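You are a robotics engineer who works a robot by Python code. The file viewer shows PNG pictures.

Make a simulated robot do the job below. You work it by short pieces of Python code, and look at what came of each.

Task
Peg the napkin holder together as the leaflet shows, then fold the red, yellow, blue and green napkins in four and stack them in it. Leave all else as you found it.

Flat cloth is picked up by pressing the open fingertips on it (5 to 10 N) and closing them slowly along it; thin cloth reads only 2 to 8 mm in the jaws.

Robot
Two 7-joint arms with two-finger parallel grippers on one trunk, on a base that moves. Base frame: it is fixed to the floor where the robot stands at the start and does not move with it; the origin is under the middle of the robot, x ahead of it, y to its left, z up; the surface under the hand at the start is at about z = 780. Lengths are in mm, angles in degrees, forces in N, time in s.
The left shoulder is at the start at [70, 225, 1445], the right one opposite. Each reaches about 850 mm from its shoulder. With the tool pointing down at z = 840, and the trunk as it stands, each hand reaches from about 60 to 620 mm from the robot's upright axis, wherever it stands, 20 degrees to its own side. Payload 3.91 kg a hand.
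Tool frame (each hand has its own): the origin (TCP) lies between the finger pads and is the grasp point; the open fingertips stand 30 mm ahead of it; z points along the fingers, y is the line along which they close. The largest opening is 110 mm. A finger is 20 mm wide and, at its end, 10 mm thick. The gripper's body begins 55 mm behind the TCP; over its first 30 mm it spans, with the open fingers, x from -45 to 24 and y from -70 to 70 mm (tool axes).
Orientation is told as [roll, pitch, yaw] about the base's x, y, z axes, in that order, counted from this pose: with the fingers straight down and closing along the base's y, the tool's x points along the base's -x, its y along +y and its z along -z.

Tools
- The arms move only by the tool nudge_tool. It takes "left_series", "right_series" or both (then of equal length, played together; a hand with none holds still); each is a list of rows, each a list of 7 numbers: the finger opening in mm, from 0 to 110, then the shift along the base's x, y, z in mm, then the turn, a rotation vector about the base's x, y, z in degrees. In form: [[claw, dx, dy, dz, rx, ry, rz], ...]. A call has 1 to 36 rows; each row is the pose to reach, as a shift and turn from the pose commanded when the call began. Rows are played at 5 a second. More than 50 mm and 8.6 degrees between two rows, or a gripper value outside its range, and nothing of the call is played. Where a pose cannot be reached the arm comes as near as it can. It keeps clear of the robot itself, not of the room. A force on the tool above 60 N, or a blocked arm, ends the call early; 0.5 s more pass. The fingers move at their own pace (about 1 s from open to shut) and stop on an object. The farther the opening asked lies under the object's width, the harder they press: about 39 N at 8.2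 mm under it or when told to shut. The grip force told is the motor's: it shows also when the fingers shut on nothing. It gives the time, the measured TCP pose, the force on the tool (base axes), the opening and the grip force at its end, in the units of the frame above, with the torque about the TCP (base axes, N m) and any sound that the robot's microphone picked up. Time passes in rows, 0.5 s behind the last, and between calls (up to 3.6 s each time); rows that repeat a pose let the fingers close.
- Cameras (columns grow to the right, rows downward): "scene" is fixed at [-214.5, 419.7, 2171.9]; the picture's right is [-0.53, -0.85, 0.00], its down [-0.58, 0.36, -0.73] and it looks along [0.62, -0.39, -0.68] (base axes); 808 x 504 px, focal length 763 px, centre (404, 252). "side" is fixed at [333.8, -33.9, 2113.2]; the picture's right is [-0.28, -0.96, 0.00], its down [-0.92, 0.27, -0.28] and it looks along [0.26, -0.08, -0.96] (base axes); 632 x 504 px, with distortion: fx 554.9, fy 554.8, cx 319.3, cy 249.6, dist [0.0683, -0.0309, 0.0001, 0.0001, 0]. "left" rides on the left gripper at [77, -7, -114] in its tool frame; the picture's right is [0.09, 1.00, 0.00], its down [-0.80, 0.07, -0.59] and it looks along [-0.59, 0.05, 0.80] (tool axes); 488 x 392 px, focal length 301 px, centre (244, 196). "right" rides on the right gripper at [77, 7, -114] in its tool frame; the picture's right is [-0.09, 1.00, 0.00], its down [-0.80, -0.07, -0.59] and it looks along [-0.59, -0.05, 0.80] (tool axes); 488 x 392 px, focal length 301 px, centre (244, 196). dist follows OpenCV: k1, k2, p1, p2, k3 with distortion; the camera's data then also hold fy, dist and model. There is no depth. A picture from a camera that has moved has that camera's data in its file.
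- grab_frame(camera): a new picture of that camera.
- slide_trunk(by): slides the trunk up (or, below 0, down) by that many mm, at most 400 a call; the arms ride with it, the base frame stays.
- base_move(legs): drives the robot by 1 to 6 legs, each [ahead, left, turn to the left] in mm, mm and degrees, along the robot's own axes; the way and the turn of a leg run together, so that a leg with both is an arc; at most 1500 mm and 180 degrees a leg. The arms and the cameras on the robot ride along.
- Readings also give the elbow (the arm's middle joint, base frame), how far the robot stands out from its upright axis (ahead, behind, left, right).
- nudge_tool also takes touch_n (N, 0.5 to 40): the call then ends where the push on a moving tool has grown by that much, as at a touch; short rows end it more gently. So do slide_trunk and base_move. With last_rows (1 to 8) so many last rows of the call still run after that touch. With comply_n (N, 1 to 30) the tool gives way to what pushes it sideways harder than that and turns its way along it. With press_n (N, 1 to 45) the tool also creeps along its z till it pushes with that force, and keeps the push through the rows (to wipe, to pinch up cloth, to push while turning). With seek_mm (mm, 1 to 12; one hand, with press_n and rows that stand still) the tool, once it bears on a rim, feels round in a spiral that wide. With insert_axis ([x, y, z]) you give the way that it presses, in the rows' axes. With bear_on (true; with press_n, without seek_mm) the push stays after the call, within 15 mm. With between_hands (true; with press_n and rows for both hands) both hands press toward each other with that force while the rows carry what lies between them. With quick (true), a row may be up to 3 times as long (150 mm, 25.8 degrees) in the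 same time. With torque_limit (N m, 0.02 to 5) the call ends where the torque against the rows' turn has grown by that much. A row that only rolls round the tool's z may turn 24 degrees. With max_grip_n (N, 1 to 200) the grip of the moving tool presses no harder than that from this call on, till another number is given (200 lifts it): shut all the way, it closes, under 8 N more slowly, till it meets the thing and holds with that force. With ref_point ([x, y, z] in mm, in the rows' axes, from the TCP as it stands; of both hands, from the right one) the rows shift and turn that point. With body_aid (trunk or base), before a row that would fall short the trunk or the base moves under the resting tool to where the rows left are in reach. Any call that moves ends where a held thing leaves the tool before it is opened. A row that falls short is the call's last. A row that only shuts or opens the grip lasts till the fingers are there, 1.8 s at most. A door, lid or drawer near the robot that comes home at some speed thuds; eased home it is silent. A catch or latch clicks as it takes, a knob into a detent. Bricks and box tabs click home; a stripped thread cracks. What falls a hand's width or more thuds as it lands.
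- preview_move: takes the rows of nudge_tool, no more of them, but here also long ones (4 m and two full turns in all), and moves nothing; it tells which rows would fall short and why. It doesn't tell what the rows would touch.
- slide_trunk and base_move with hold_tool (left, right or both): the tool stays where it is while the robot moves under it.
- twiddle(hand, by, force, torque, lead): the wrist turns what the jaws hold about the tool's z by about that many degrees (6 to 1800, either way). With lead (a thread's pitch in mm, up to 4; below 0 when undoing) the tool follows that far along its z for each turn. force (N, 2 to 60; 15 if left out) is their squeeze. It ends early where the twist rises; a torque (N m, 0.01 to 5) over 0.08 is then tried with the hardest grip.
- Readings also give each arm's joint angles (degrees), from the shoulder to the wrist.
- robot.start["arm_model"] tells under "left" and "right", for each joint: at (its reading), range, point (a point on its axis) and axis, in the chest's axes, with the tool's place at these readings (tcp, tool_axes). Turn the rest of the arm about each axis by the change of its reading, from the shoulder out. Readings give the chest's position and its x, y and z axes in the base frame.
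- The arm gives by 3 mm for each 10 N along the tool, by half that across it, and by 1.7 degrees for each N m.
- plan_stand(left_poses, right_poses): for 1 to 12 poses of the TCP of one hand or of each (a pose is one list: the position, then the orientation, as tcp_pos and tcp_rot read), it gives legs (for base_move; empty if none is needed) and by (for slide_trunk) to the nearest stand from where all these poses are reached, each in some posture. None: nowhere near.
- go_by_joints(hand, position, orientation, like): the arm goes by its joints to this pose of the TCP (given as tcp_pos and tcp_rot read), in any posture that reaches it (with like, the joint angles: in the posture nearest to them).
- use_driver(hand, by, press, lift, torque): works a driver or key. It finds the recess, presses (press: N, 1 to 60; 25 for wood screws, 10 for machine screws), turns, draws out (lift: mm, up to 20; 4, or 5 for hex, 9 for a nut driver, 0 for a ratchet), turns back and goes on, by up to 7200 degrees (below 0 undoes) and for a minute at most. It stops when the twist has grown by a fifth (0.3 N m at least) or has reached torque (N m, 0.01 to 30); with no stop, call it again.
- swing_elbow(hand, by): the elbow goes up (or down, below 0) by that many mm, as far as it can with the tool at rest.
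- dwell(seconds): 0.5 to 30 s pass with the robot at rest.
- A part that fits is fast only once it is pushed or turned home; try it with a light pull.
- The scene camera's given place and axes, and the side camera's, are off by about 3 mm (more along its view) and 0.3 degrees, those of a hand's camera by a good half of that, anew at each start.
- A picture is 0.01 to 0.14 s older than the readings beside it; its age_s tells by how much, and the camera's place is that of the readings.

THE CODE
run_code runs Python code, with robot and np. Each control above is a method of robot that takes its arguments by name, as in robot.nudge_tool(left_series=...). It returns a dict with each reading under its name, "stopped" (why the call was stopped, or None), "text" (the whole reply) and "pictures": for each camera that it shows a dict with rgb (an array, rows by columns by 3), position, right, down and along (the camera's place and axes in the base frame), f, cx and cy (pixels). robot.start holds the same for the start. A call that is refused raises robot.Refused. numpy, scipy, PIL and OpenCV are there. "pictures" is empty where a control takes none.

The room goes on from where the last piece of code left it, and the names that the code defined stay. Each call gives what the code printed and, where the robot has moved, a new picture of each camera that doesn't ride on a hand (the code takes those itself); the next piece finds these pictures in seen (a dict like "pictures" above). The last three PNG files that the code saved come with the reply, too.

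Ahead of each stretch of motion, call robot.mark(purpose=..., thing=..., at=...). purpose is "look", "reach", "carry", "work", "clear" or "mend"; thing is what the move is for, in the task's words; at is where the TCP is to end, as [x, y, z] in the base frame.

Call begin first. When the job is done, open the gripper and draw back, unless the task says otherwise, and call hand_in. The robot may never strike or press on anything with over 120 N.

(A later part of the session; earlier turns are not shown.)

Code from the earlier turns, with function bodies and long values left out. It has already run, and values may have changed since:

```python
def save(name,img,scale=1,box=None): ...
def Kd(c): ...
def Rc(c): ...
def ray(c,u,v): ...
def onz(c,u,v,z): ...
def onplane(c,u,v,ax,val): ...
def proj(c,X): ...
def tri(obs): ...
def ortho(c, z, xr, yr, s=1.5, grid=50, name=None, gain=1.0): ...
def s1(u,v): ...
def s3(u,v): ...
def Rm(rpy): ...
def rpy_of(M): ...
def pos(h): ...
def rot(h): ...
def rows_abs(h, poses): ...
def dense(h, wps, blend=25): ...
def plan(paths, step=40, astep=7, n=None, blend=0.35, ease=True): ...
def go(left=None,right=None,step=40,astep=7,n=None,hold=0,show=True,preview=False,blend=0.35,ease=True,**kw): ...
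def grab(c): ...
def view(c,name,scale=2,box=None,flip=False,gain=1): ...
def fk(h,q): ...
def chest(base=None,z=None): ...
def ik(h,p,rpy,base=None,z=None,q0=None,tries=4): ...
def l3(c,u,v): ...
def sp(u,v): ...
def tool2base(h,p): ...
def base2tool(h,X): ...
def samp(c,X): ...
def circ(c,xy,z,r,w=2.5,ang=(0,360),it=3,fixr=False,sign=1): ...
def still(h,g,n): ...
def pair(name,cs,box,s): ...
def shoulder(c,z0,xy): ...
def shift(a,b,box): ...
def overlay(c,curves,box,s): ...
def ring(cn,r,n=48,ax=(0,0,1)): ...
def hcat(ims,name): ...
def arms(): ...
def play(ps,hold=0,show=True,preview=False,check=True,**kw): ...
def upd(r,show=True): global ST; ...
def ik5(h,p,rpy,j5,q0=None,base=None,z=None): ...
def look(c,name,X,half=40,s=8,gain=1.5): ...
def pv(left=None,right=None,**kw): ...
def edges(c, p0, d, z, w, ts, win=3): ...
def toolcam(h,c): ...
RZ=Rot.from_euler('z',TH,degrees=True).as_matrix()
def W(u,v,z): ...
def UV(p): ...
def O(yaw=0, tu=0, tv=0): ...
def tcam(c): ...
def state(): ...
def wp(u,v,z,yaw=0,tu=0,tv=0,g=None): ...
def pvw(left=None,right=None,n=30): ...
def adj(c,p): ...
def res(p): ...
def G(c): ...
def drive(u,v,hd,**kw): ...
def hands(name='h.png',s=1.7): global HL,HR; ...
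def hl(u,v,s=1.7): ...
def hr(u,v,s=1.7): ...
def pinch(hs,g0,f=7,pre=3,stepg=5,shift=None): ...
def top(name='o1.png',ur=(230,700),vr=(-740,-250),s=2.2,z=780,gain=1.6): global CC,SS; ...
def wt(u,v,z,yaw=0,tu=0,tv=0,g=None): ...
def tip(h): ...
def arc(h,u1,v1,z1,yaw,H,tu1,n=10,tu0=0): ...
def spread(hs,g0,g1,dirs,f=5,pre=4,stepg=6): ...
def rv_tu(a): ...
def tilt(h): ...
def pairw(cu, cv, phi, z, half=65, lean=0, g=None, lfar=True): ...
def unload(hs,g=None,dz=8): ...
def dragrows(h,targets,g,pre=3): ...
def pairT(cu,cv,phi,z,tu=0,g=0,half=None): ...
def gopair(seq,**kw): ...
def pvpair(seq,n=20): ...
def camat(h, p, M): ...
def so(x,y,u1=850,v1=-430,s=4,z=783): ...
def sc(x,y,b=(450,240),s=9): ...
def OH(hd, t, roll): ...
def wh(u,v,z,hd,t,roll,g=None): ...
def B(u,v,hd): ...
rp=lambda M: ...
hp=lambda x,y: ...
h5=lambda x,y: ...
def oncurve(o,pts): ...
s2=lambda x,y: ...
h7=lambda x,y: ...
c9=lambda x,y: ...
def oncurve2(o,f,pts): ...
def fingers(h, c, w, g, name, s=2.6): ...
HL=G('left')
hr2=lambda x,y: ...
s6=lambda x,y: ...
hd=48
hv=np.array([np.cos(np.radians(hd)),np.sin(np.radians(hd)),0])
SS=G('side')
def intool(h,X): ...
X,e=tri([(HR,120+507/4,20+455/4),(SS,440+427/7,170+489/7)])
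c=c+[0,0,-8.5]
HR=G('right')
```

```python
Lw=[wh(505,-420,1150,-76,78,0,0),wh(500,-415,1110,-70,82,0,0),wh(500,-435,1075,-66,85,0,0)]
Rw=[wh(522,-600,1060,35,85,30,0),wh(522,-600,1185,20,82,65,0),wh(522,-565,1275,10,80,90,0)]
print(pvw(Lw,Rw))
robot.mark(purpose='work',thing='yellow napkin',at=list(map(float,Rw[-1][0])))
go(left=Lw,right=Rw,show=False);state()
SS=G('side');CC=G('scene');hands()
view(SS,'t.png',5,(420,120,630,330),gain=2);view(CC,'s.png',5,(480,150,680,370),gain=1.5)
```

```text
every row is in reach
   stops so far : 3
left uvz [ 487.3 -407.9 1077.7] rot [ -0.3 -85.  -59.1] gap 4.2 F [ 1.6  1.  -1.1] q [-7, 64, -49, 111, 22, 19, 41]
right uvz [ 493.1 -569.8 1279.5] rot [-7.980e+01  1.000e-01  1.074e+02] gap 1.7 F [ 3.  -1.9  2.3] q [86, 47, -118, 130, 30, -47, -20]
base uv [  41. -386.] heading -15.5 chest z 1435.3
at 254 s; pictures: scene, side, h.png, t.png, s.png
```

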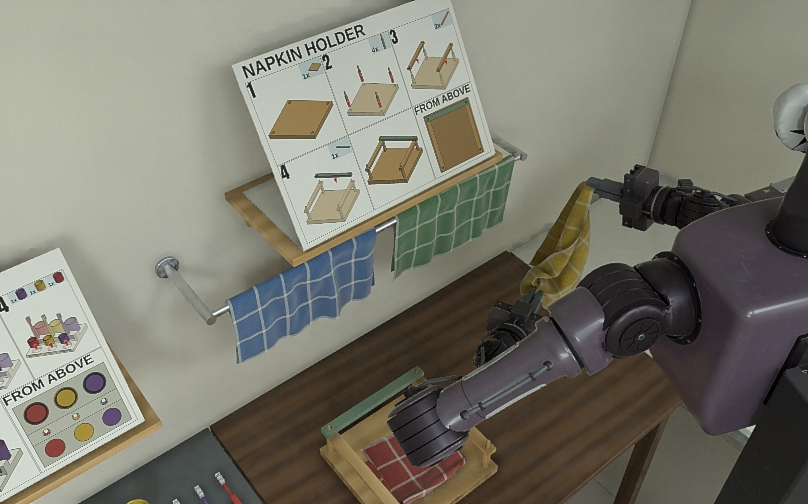

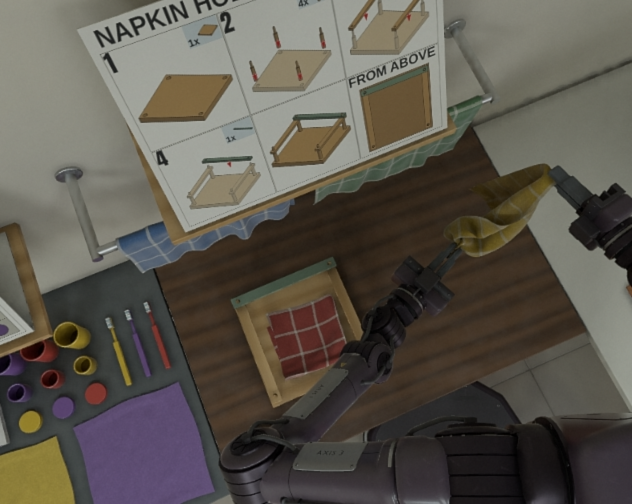

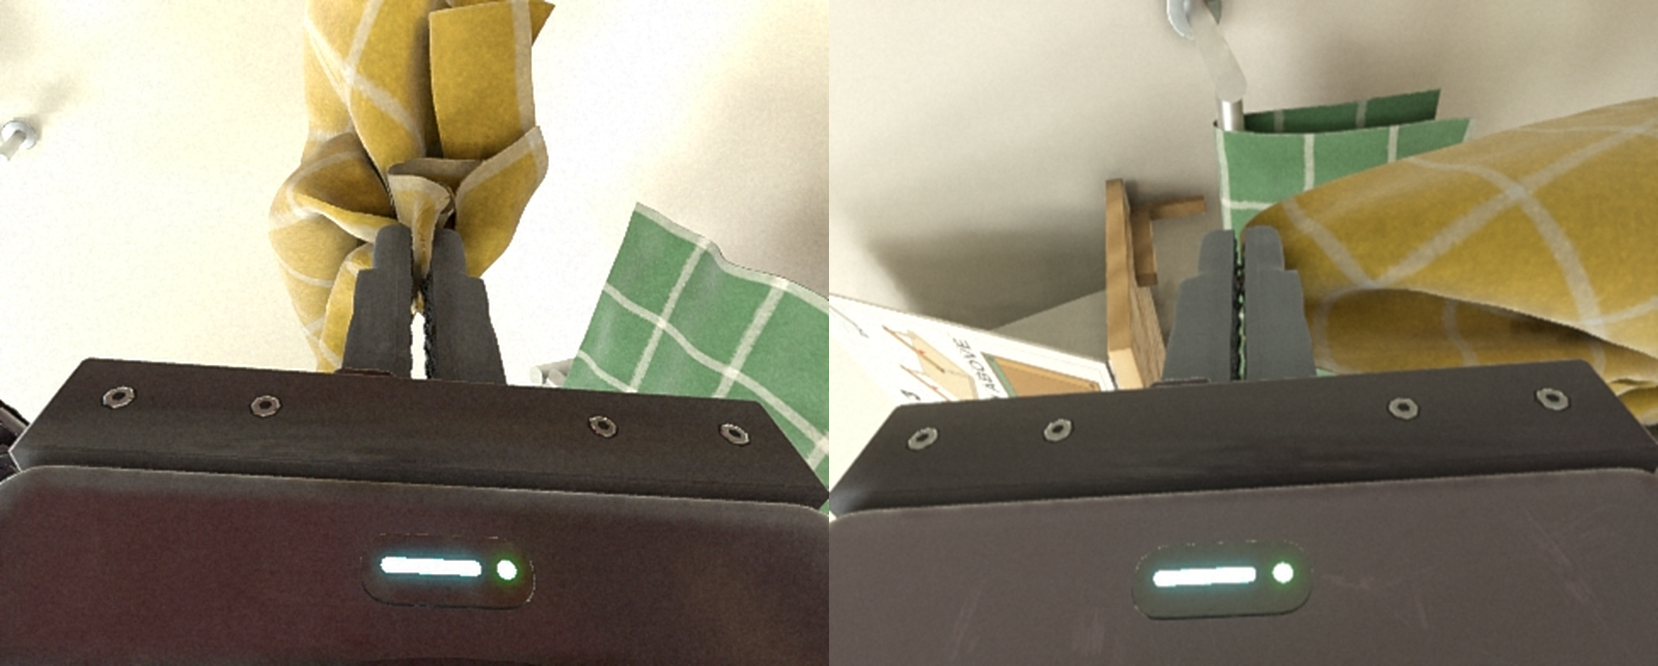

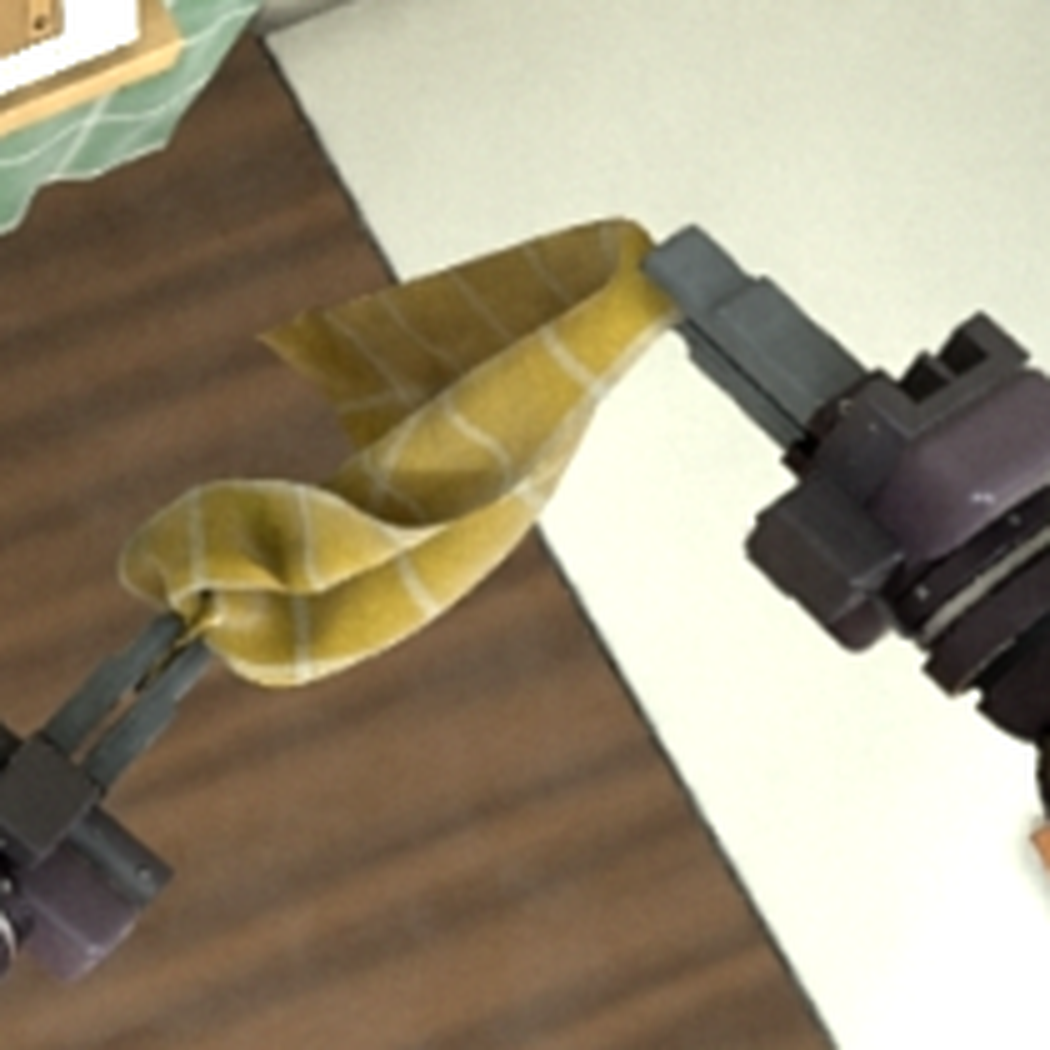

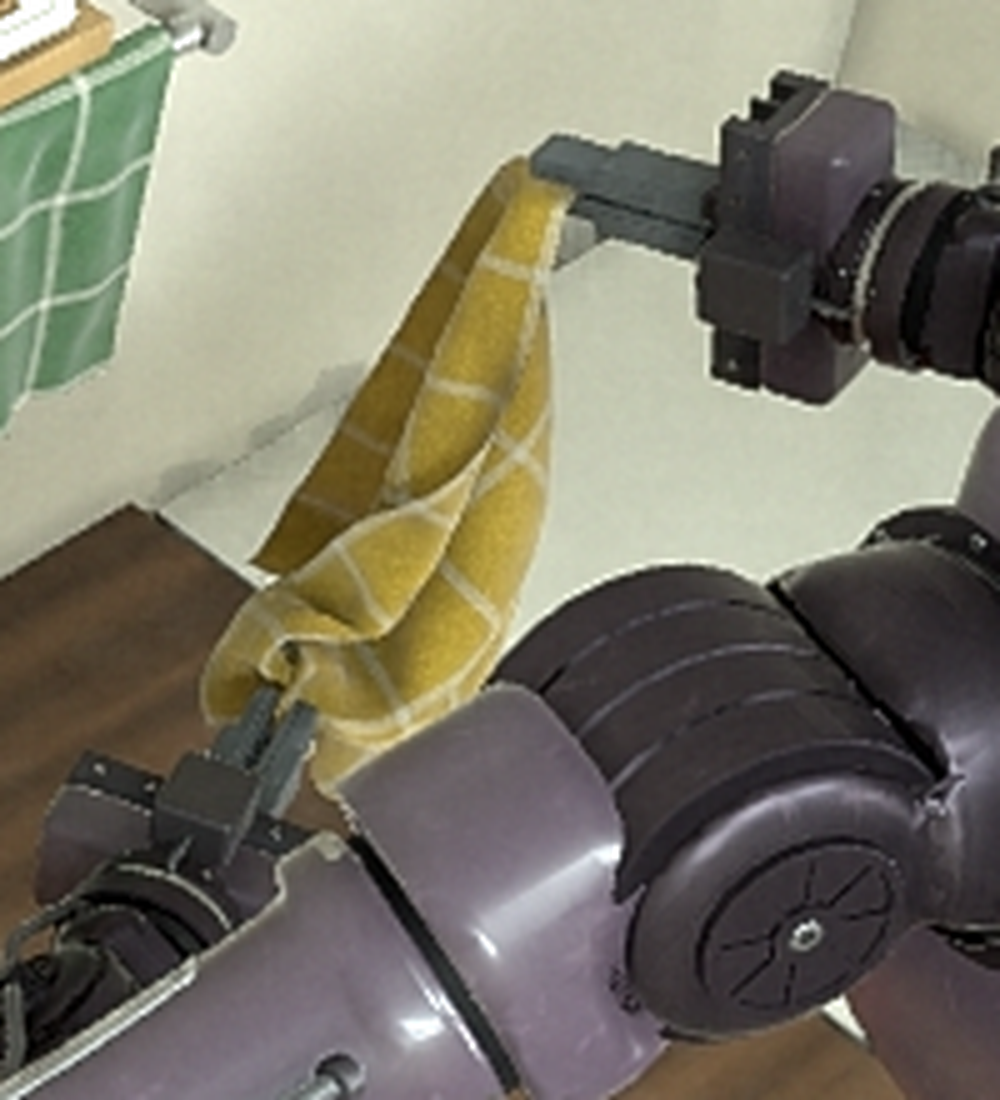

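```python
robot.mark(purpose='reach',thing='yellow napkin',at=list(map(float,wh(492,-425,985,-64,84,0)[0])))
go(left=[wh(500,-435,1075,-66,85,0,40)],n=2,show=False)
go(left=[wh(490,-415,1050,-65,85,0,44),wh(490,-420,985,-64,84,0,44)],step=25,show=False);state()
SS=G('side');CC=G('scene');hands()
view(SS,'t.png',5,(420,120,630,330),gain=2);view(CC,'s.png',5,(480,150,680,370),gain=1.5)
```

```text
stops so far : 3
   stops so far : 3
left uvz [ 477.3 -393.2  988.5] rot [  2.9 -84.1 -60.1] gap 44.2 F [-0.5  1.6 -2. ] q [-8, 53, -52, 95, 23, 27, 37]
right uvz [ 493.4 -570.1 1279.9] rot [-79.8   0.  107.4] gap 1.7 F [ 1.6 -1.5  3.1] q [86, 47, -117, 130, 30, -47, -20]
base uv [  41. -386.] heading -15.5 chest z 1435.3
at 257 s; pictures: scene, side, h.png, t.png, s.png
```

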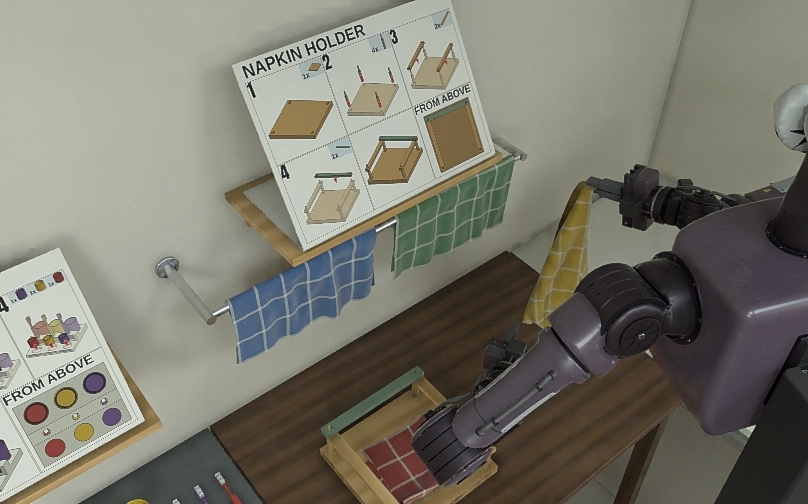

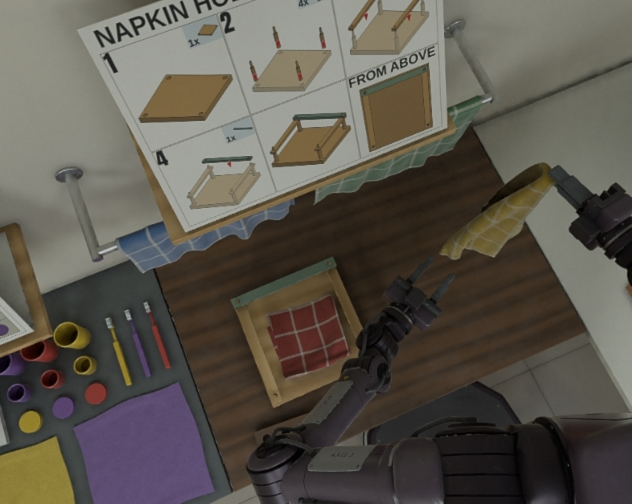

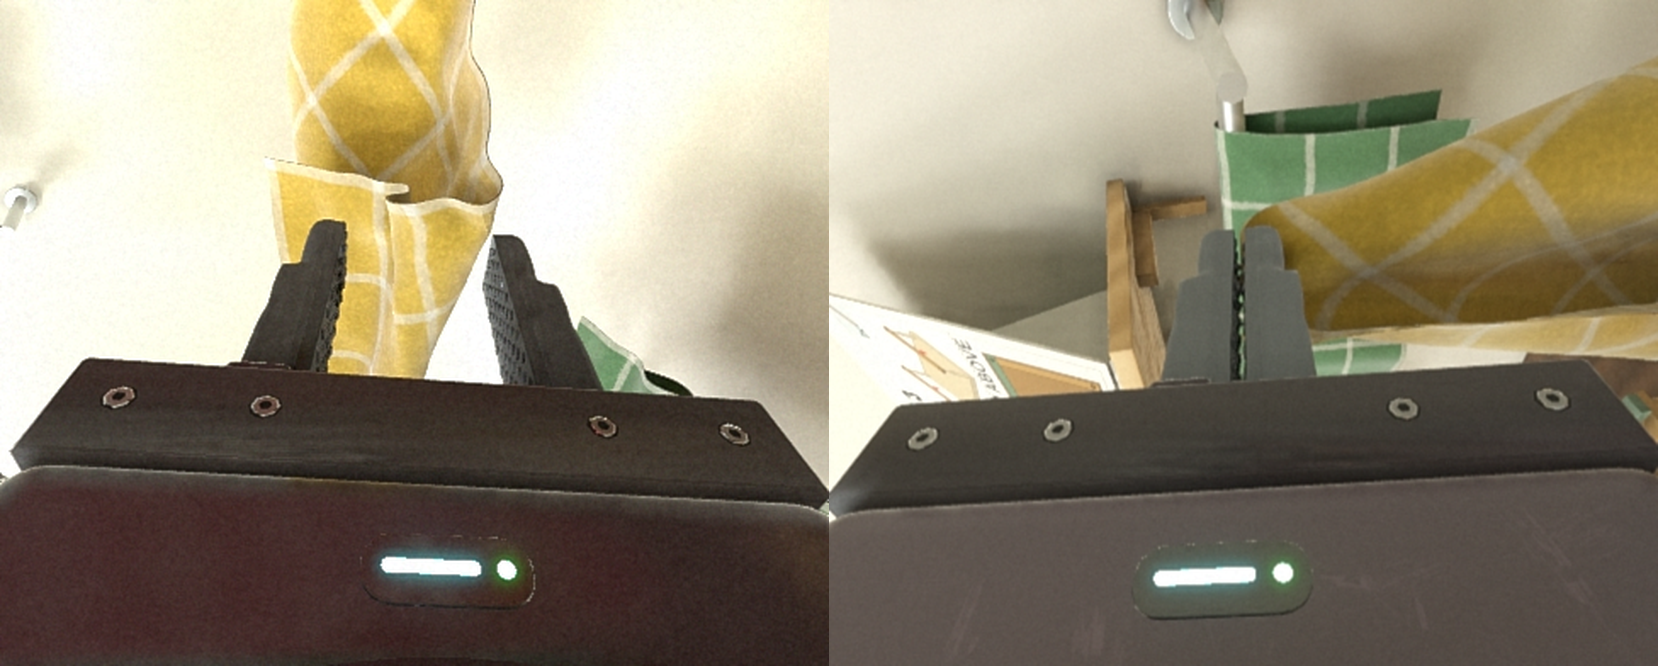

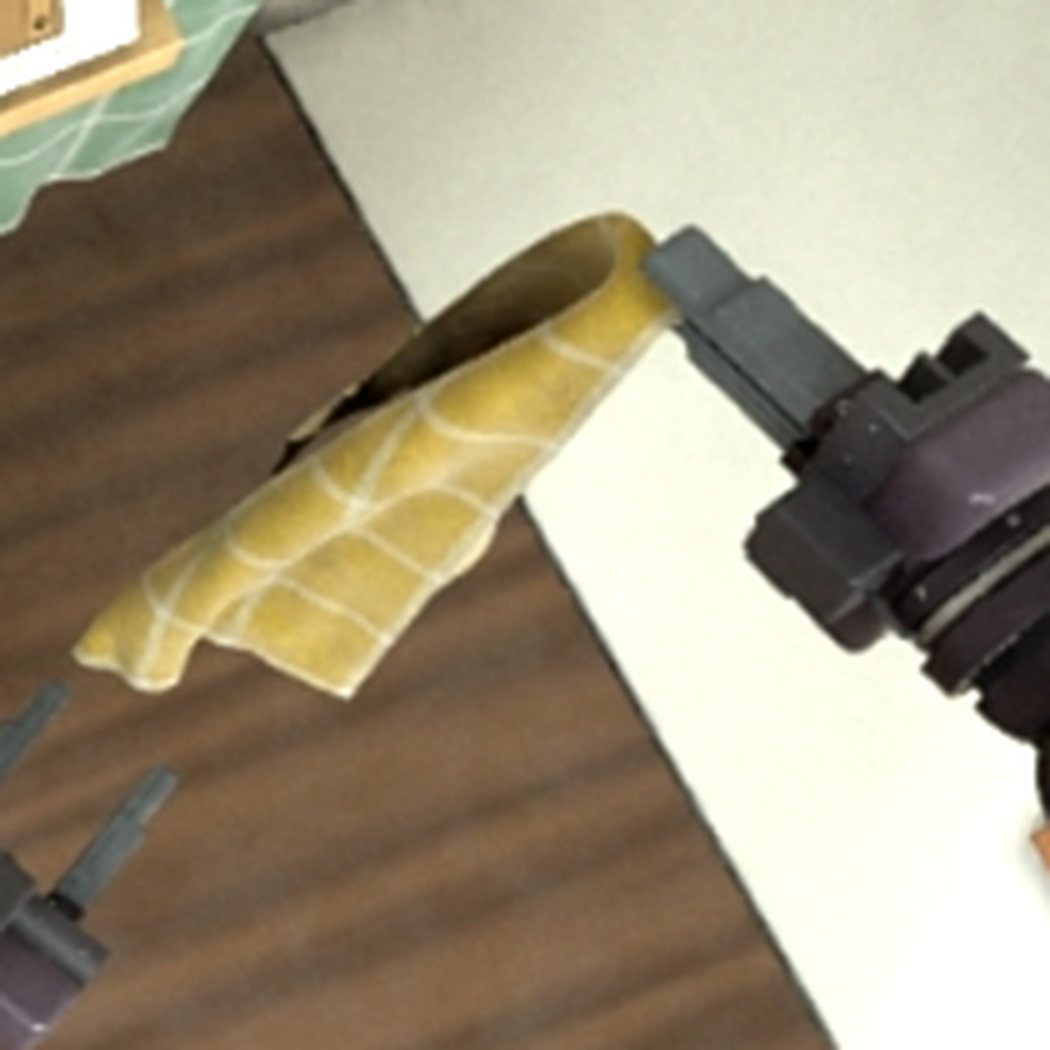

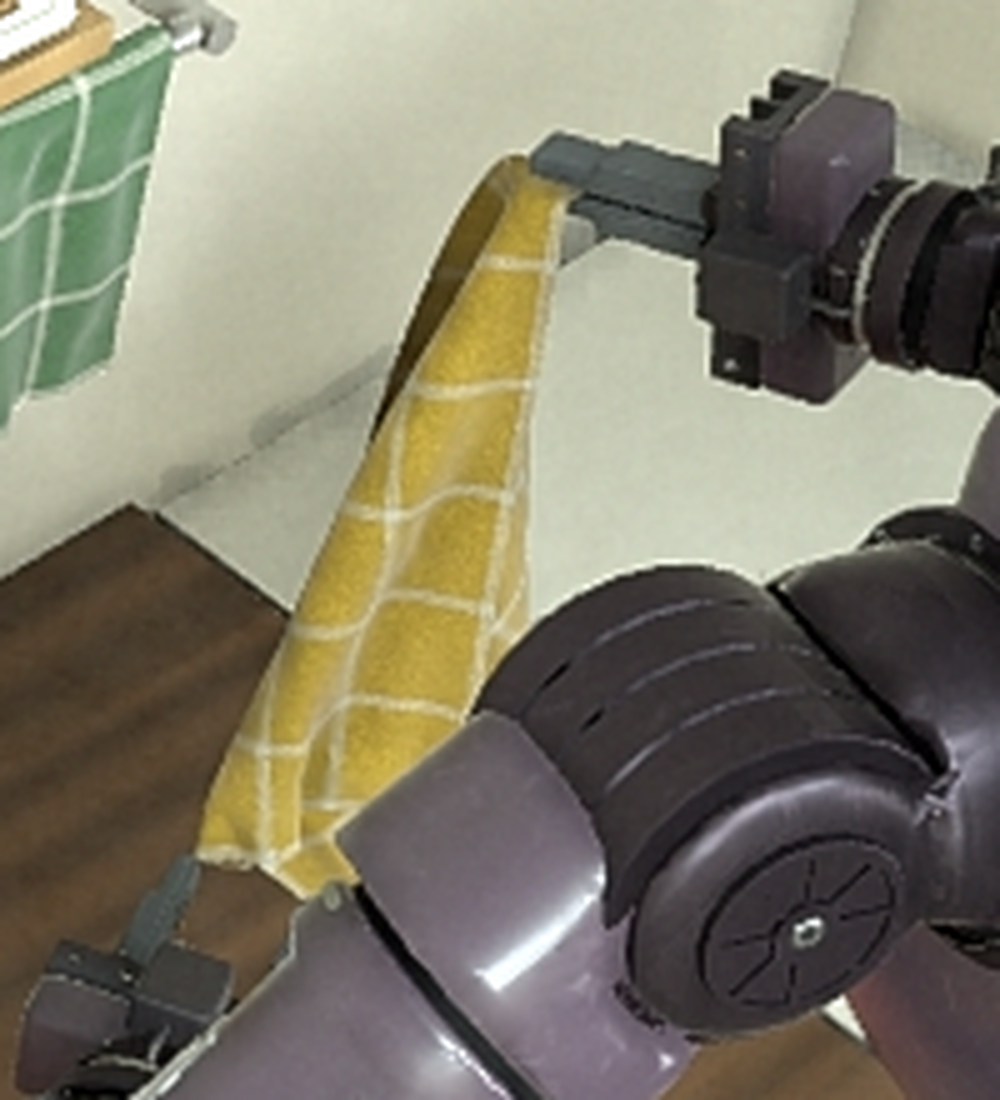

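```python
view(HL,'h.png',5,(130,40,320,230))
s5=lambda x,y:(SS,420+x/5,120+y/5);hl1=lambda x,y:(HL,x/1.7,y/1.7)
print('A',tri([hl1(265,157),s5(348,698)]))
print('b1',tri([hl1(380,181),s5(238,645)]))
print('up1',tri([hl1(284,262),s5(390,640)]))
print('pleat',tri([hl1(409,186),s5(205,636)]))
```

```text
A (array([ 465.6, -519.7,  975.9]), [0.1, 0.1])
b1 (array([ 504.8, -486.7,  979. ]), [1.0, 1.0])
up1 (array([ 473.4, -525.9, 1028.6]), [0.6, 0.6])
pleat (array([ 513.6, -476. ,  978.6]), [0.7, 0.7])
at 257 s; pictures: h.png
```

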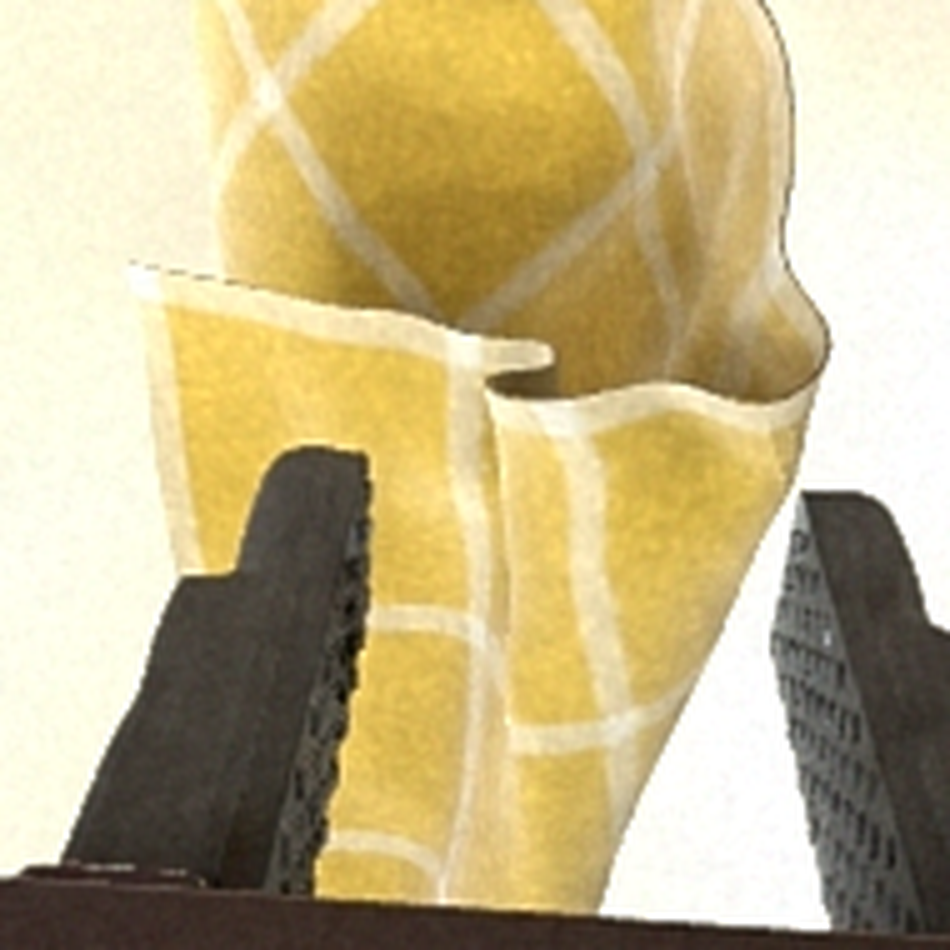

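```python
Lw=[wh(450,-400,985,-32,85,0,40),wh(455,-412,985,3,86,0,38)]
Rw=[wh(535,-540,1275,-5,80,90,0),wh(545,-475,1275,-27,80,90,0)]
print(pvw(Lw,Rw))
robot.mark(purpose='reach',thing='yellow napkin',at=list(map(float,Lw[-1][0])))
go(left=Lw,right=Rw,astep=6,show=False);state()
SS=G('side');CC=G('scene');HL=G('left');view(HL,'h.png',5,(130,20,340,230))
view(SS,'t.png',5,(360,140,570,350),gain=2);view(CC,'s.png',5,(440,170,640,390),gain=1.5)
```

```text
right hand would fall short: row 29, 30 (row 29: the arm would meet the robot's body; short by 5.0 mm and 1.0 degrees; the last pose is in reach with the trunk moved by -350.0 mm; with body_aid the robot looks for a place from which the rows are in reach)
Traceback (most recent call last):
  File "code122", line 5, in <module>
    go(left=Lw,right=Rw,astep=6,show=False);state()
    ~~^^^^^^^^^^^^^^^^^^^^^^^^^^^^^^^^^^^^^
  File "code5", line 71, in go
    return play(plan(paths,step,astep,n,blend,ease),hold,show,preview,**kw)
  File "code31", line 7, in play
    if not r['text'].startswith('every row is in reach'): raise RuntimeError(r['text'])
                                                          ^^^^^^^^^^^^^^^^^^^^^^^^^^^^^
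RuntimeError: right hand would fall short: row 12, 13 (row 12: the arm would meet the robot's body; short by 12.0 mm and 4.0 degrees; the last pose is in reach with the trunk moved by -350.0 mm; with body_aid the robot looks for a place from which the rows are in reach)
at 260 s; pictures: scene, side
```

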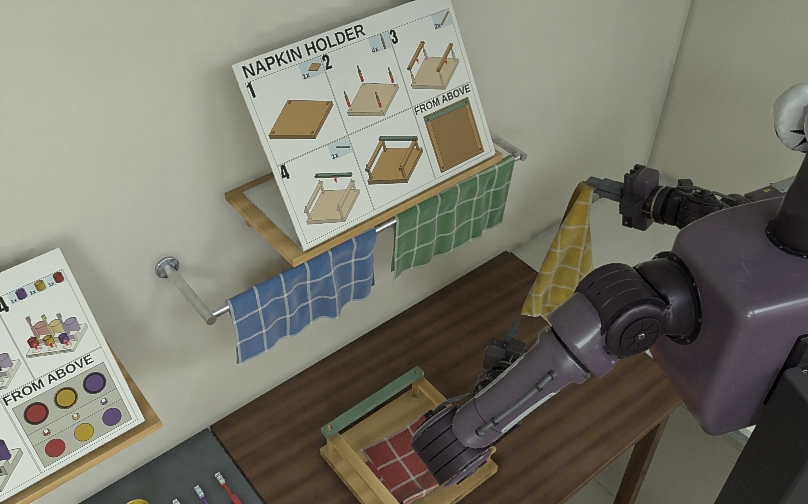

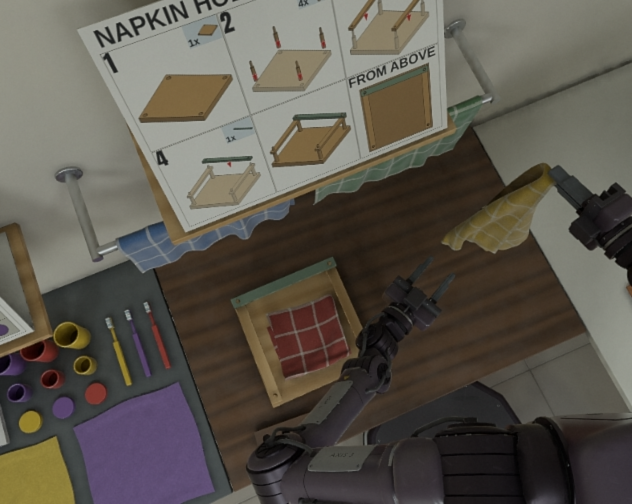

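```python
SS=G('side');CC=G('scene');HL=G('left');view(HL,'h.png',5,(130,20,340,230))
view(SS,'t.png',5,(420,120,630,330),gain=2);view(CC,'s.png',5,(480,150,680,370),gain=1.5)
```

```text
at 264 s; pictures: h.png, t.png, s.png
```

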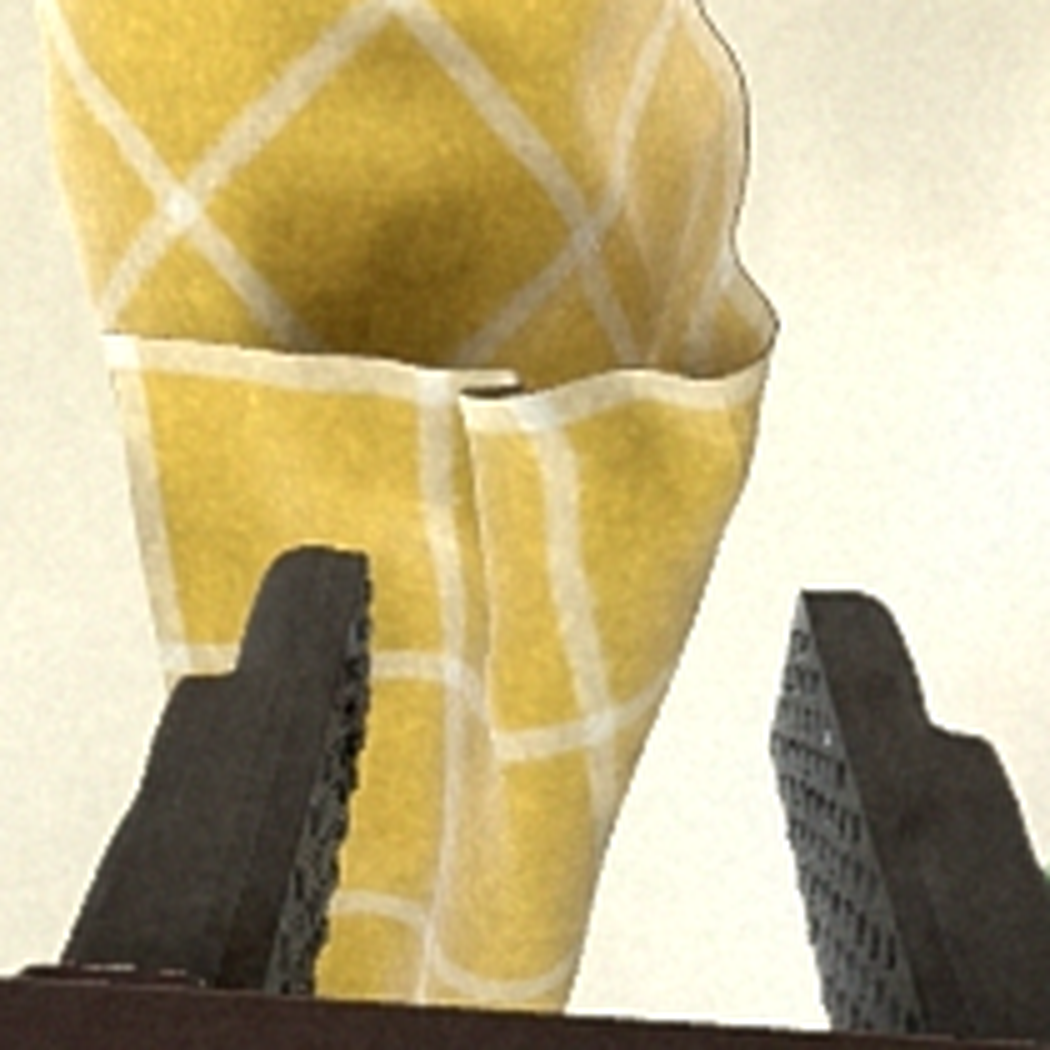

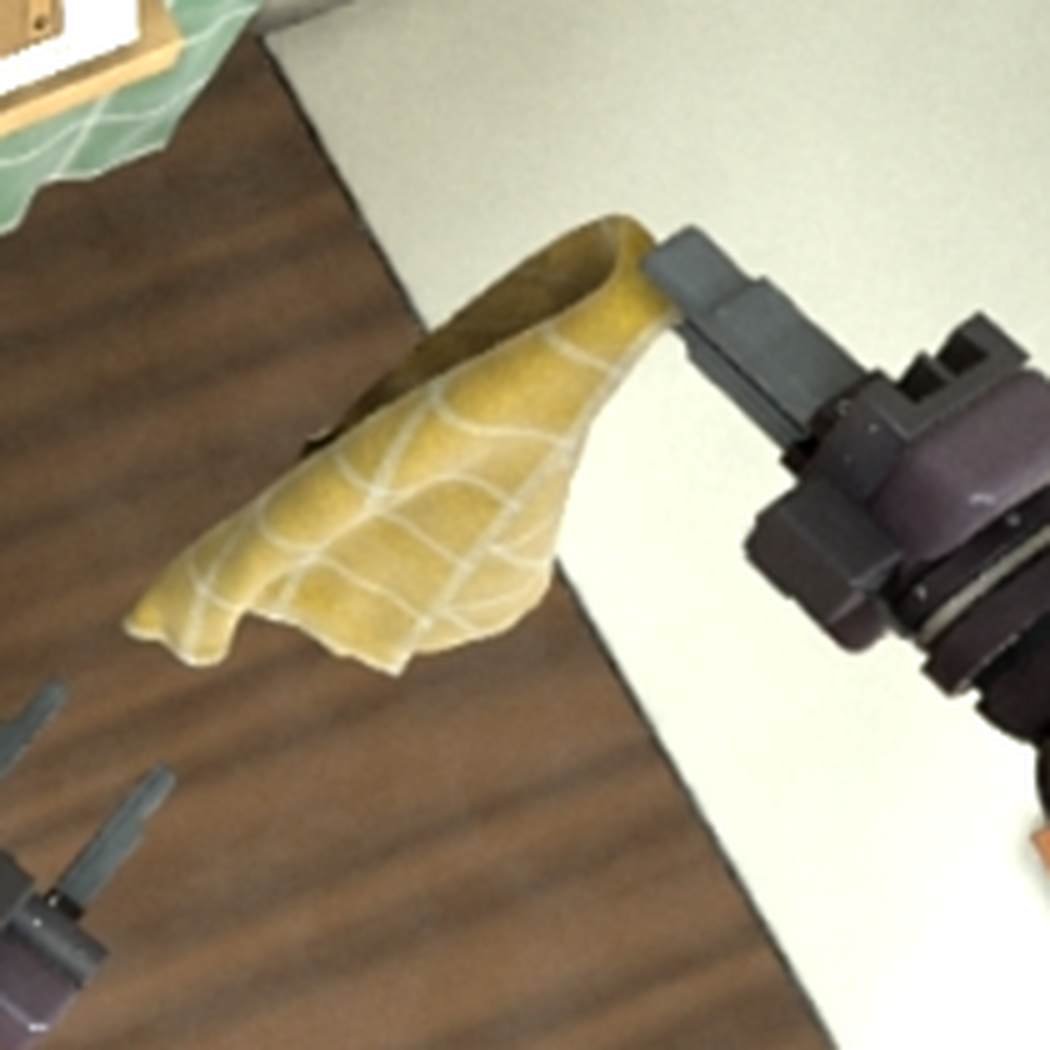

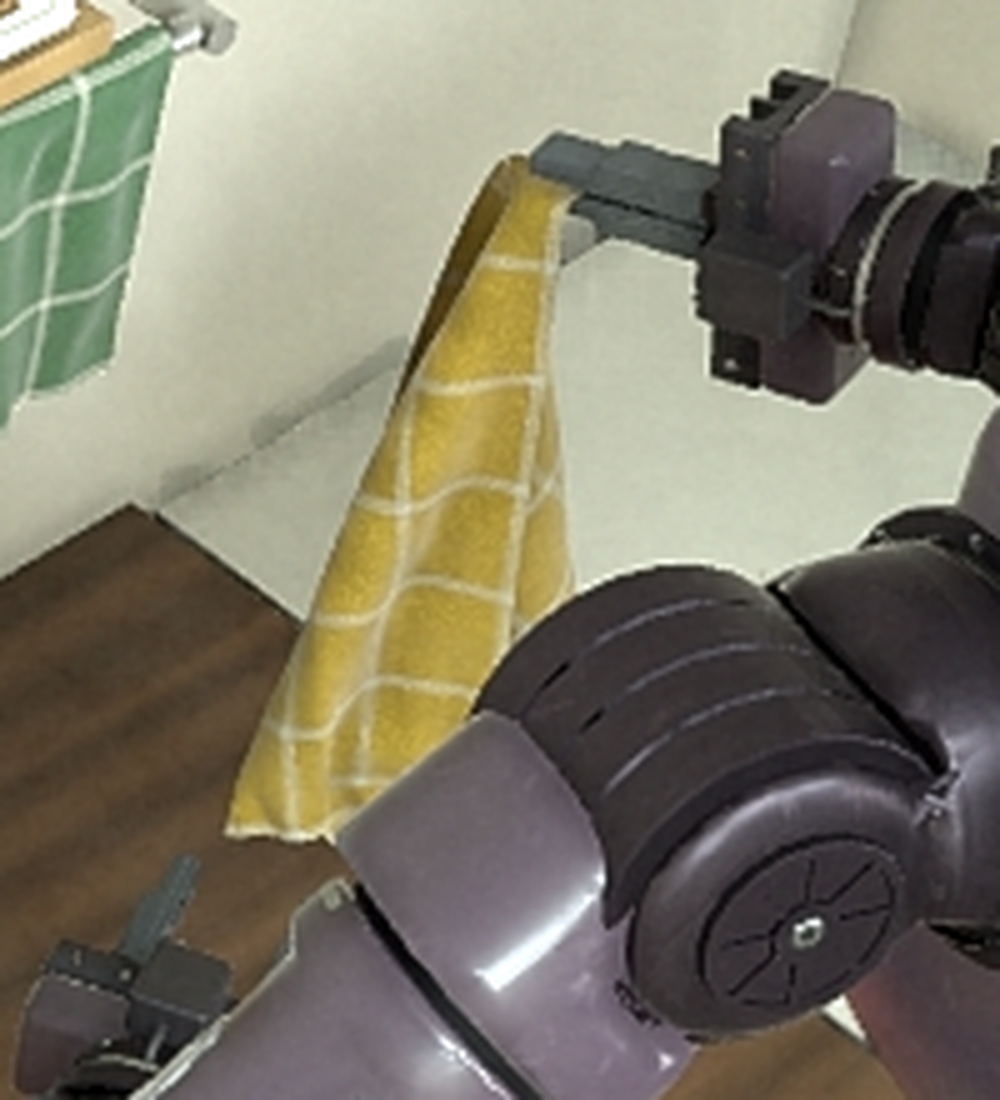

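```python
def cand(ru,rv,rh,rt=80):
    a=np.radians(rh-10);off=np.array([-56*np.cos(a)-22*np.sin(a),-56*np.sin(a)+22*np.cos(a)]);A=np.array([ru,rv])+off;hd=42+rh-10
    hv=np.array([np.cos(np.radians(hd)),np.sin(np.radians(hd))])
    Lw=[wh(450,-415,985,(hd-64)/2,85,0,40),wh(*(A-60*hv),985,hd-5,86,0,38)]
    Rw=[wh((522+ru)/2,(rv-565)/2-10,1275,(rh+10)/2,(80+rt)/2,90,0),wh(ru,rv,1275,rh,rt,90,0)]
    return Lw,Rw,A,hd,wh(*(A+22*hv),985,hd,86,0,38)
for a in[(550,-520,-22),(555,-500,-20),(560,-480,-15),(560,-520,-30),(560,-540,-35),(565,-480,-25)]:
    Lw,Rw,A,hd,f=cand(*a);print(a,A.round(0),hd,pvw(Lw+[f],Rw+[Rw[-1]])[:130])
```

```text
(550, -520, -22) [ 514. -472.] 10 left hand would fall short: row 24, 25, 26, 27, 28, 29, 30 (row 24: the arm would meet the robot's body; short by 7.0 mm and 3.0 d
(555, -500, -20) [ 518. -453.] 12 left hand would fall short: row 24, 25, 26, 27, 28, 29, 30 (row 24: the arm would meet the robot's body; short by 6.0 mm and 3.0 d
(560, -480, -15) [ 519. -436.] 17 left hand would fall short: row 23, 24, 25, 26, 27, 28, 29, 30 (row 23: the arm would meet the robot's body; short by 4.0 mm and 2
(560, -520, -30) [ 531. -467.] 2 right hand would fall short: row 25, 26, 27, 28, 29, 30 (row 25: the arm would meet the robot's body; short by 5.0 mm and 2.0 degr
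(560, -540, -35) [ 536. -485.] -3 right hand would fall short: row 22, 23, 24, 25, 26, 27, 28, 29, 30 (row 22: the arm would meet the robot's body; short by 4.0 mm 
(565, -480, -25) [ 532. -430.] 7 every row is in reach
at 264 s; pictures: scene, side
```

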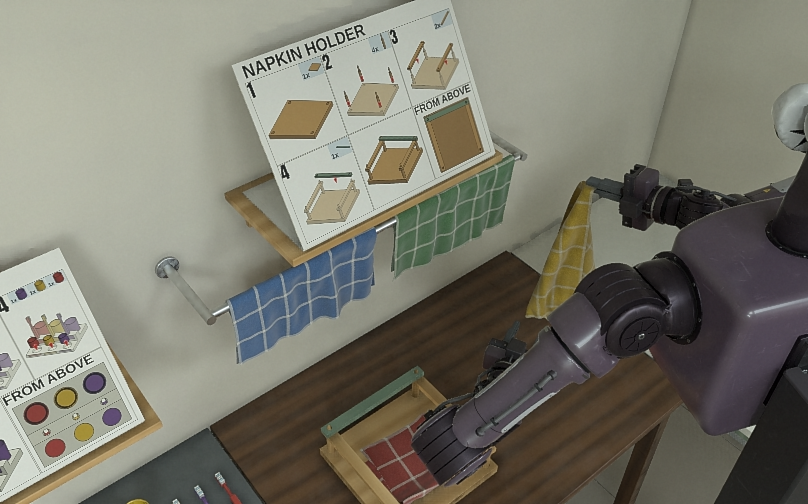

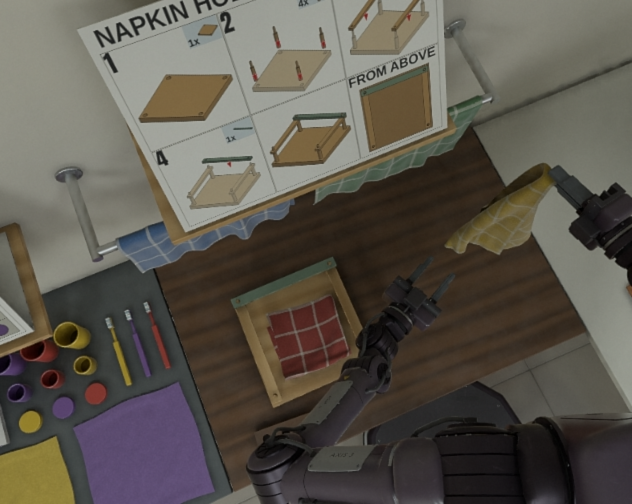

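```python
Lw=[wh(460,-405,985,-35,85,0,40),wh(468,-428,985,-6,86,0,40)]
Rw=[wh(545,-535,1275,-6,80,90,0),wh(565,-480,1275,-23,80,90,0)]
robot.mark(purpose='reach',thing='yellow napkin',at=list(map(float,Lw[-1][0])))
go(left=Lw,right=Rw,astep=5.5,show=False);state()
```

```text
stops so far : 3
left uvz [ 437.9 -424.   987.1] rot [ -1.7 -85.8   2.7] gap 41.2 F [ 0.2  2.4 -3.4] q [-20, 7, -49, 86, 68, 14, 16]
right uvz [ 537.3 -468.4 1279.4] rot [-80.3  -0.1  73.9] gap 1.7 F [ 1.  -3.   1.2] q [76, 5, -95, 105, -22, -102, 28]
base uv [  41. -386.] heading -15.6 chest z 1433.9
at 268 s; pictures: scene, side
```

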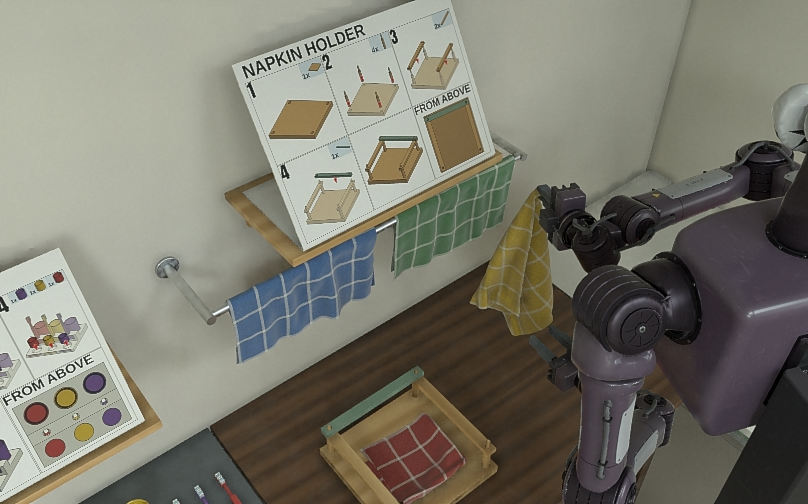

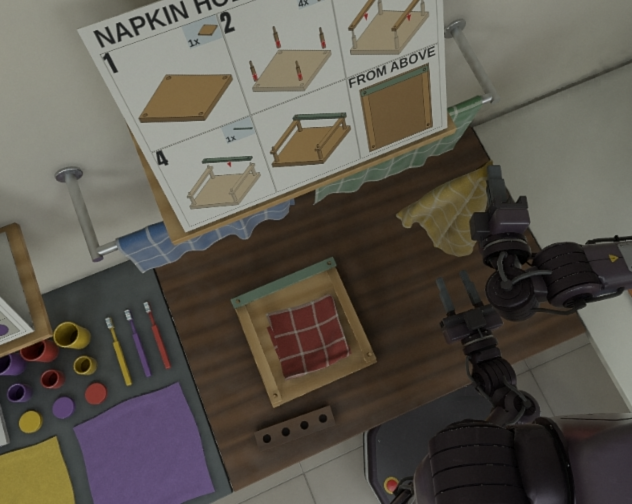

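```python
SS=G('side');CC=G('scene');HL=G('left');view(HL,'h.png',5,(130,20,340,230))
view(SS,'t.png',6,(380,140,560,320),gain=2);view(CC,'s.png',5,(440,170,640,390),gain=1.5)
```

```text
at 269 s; pictures: h.png, t.png, s.png
```

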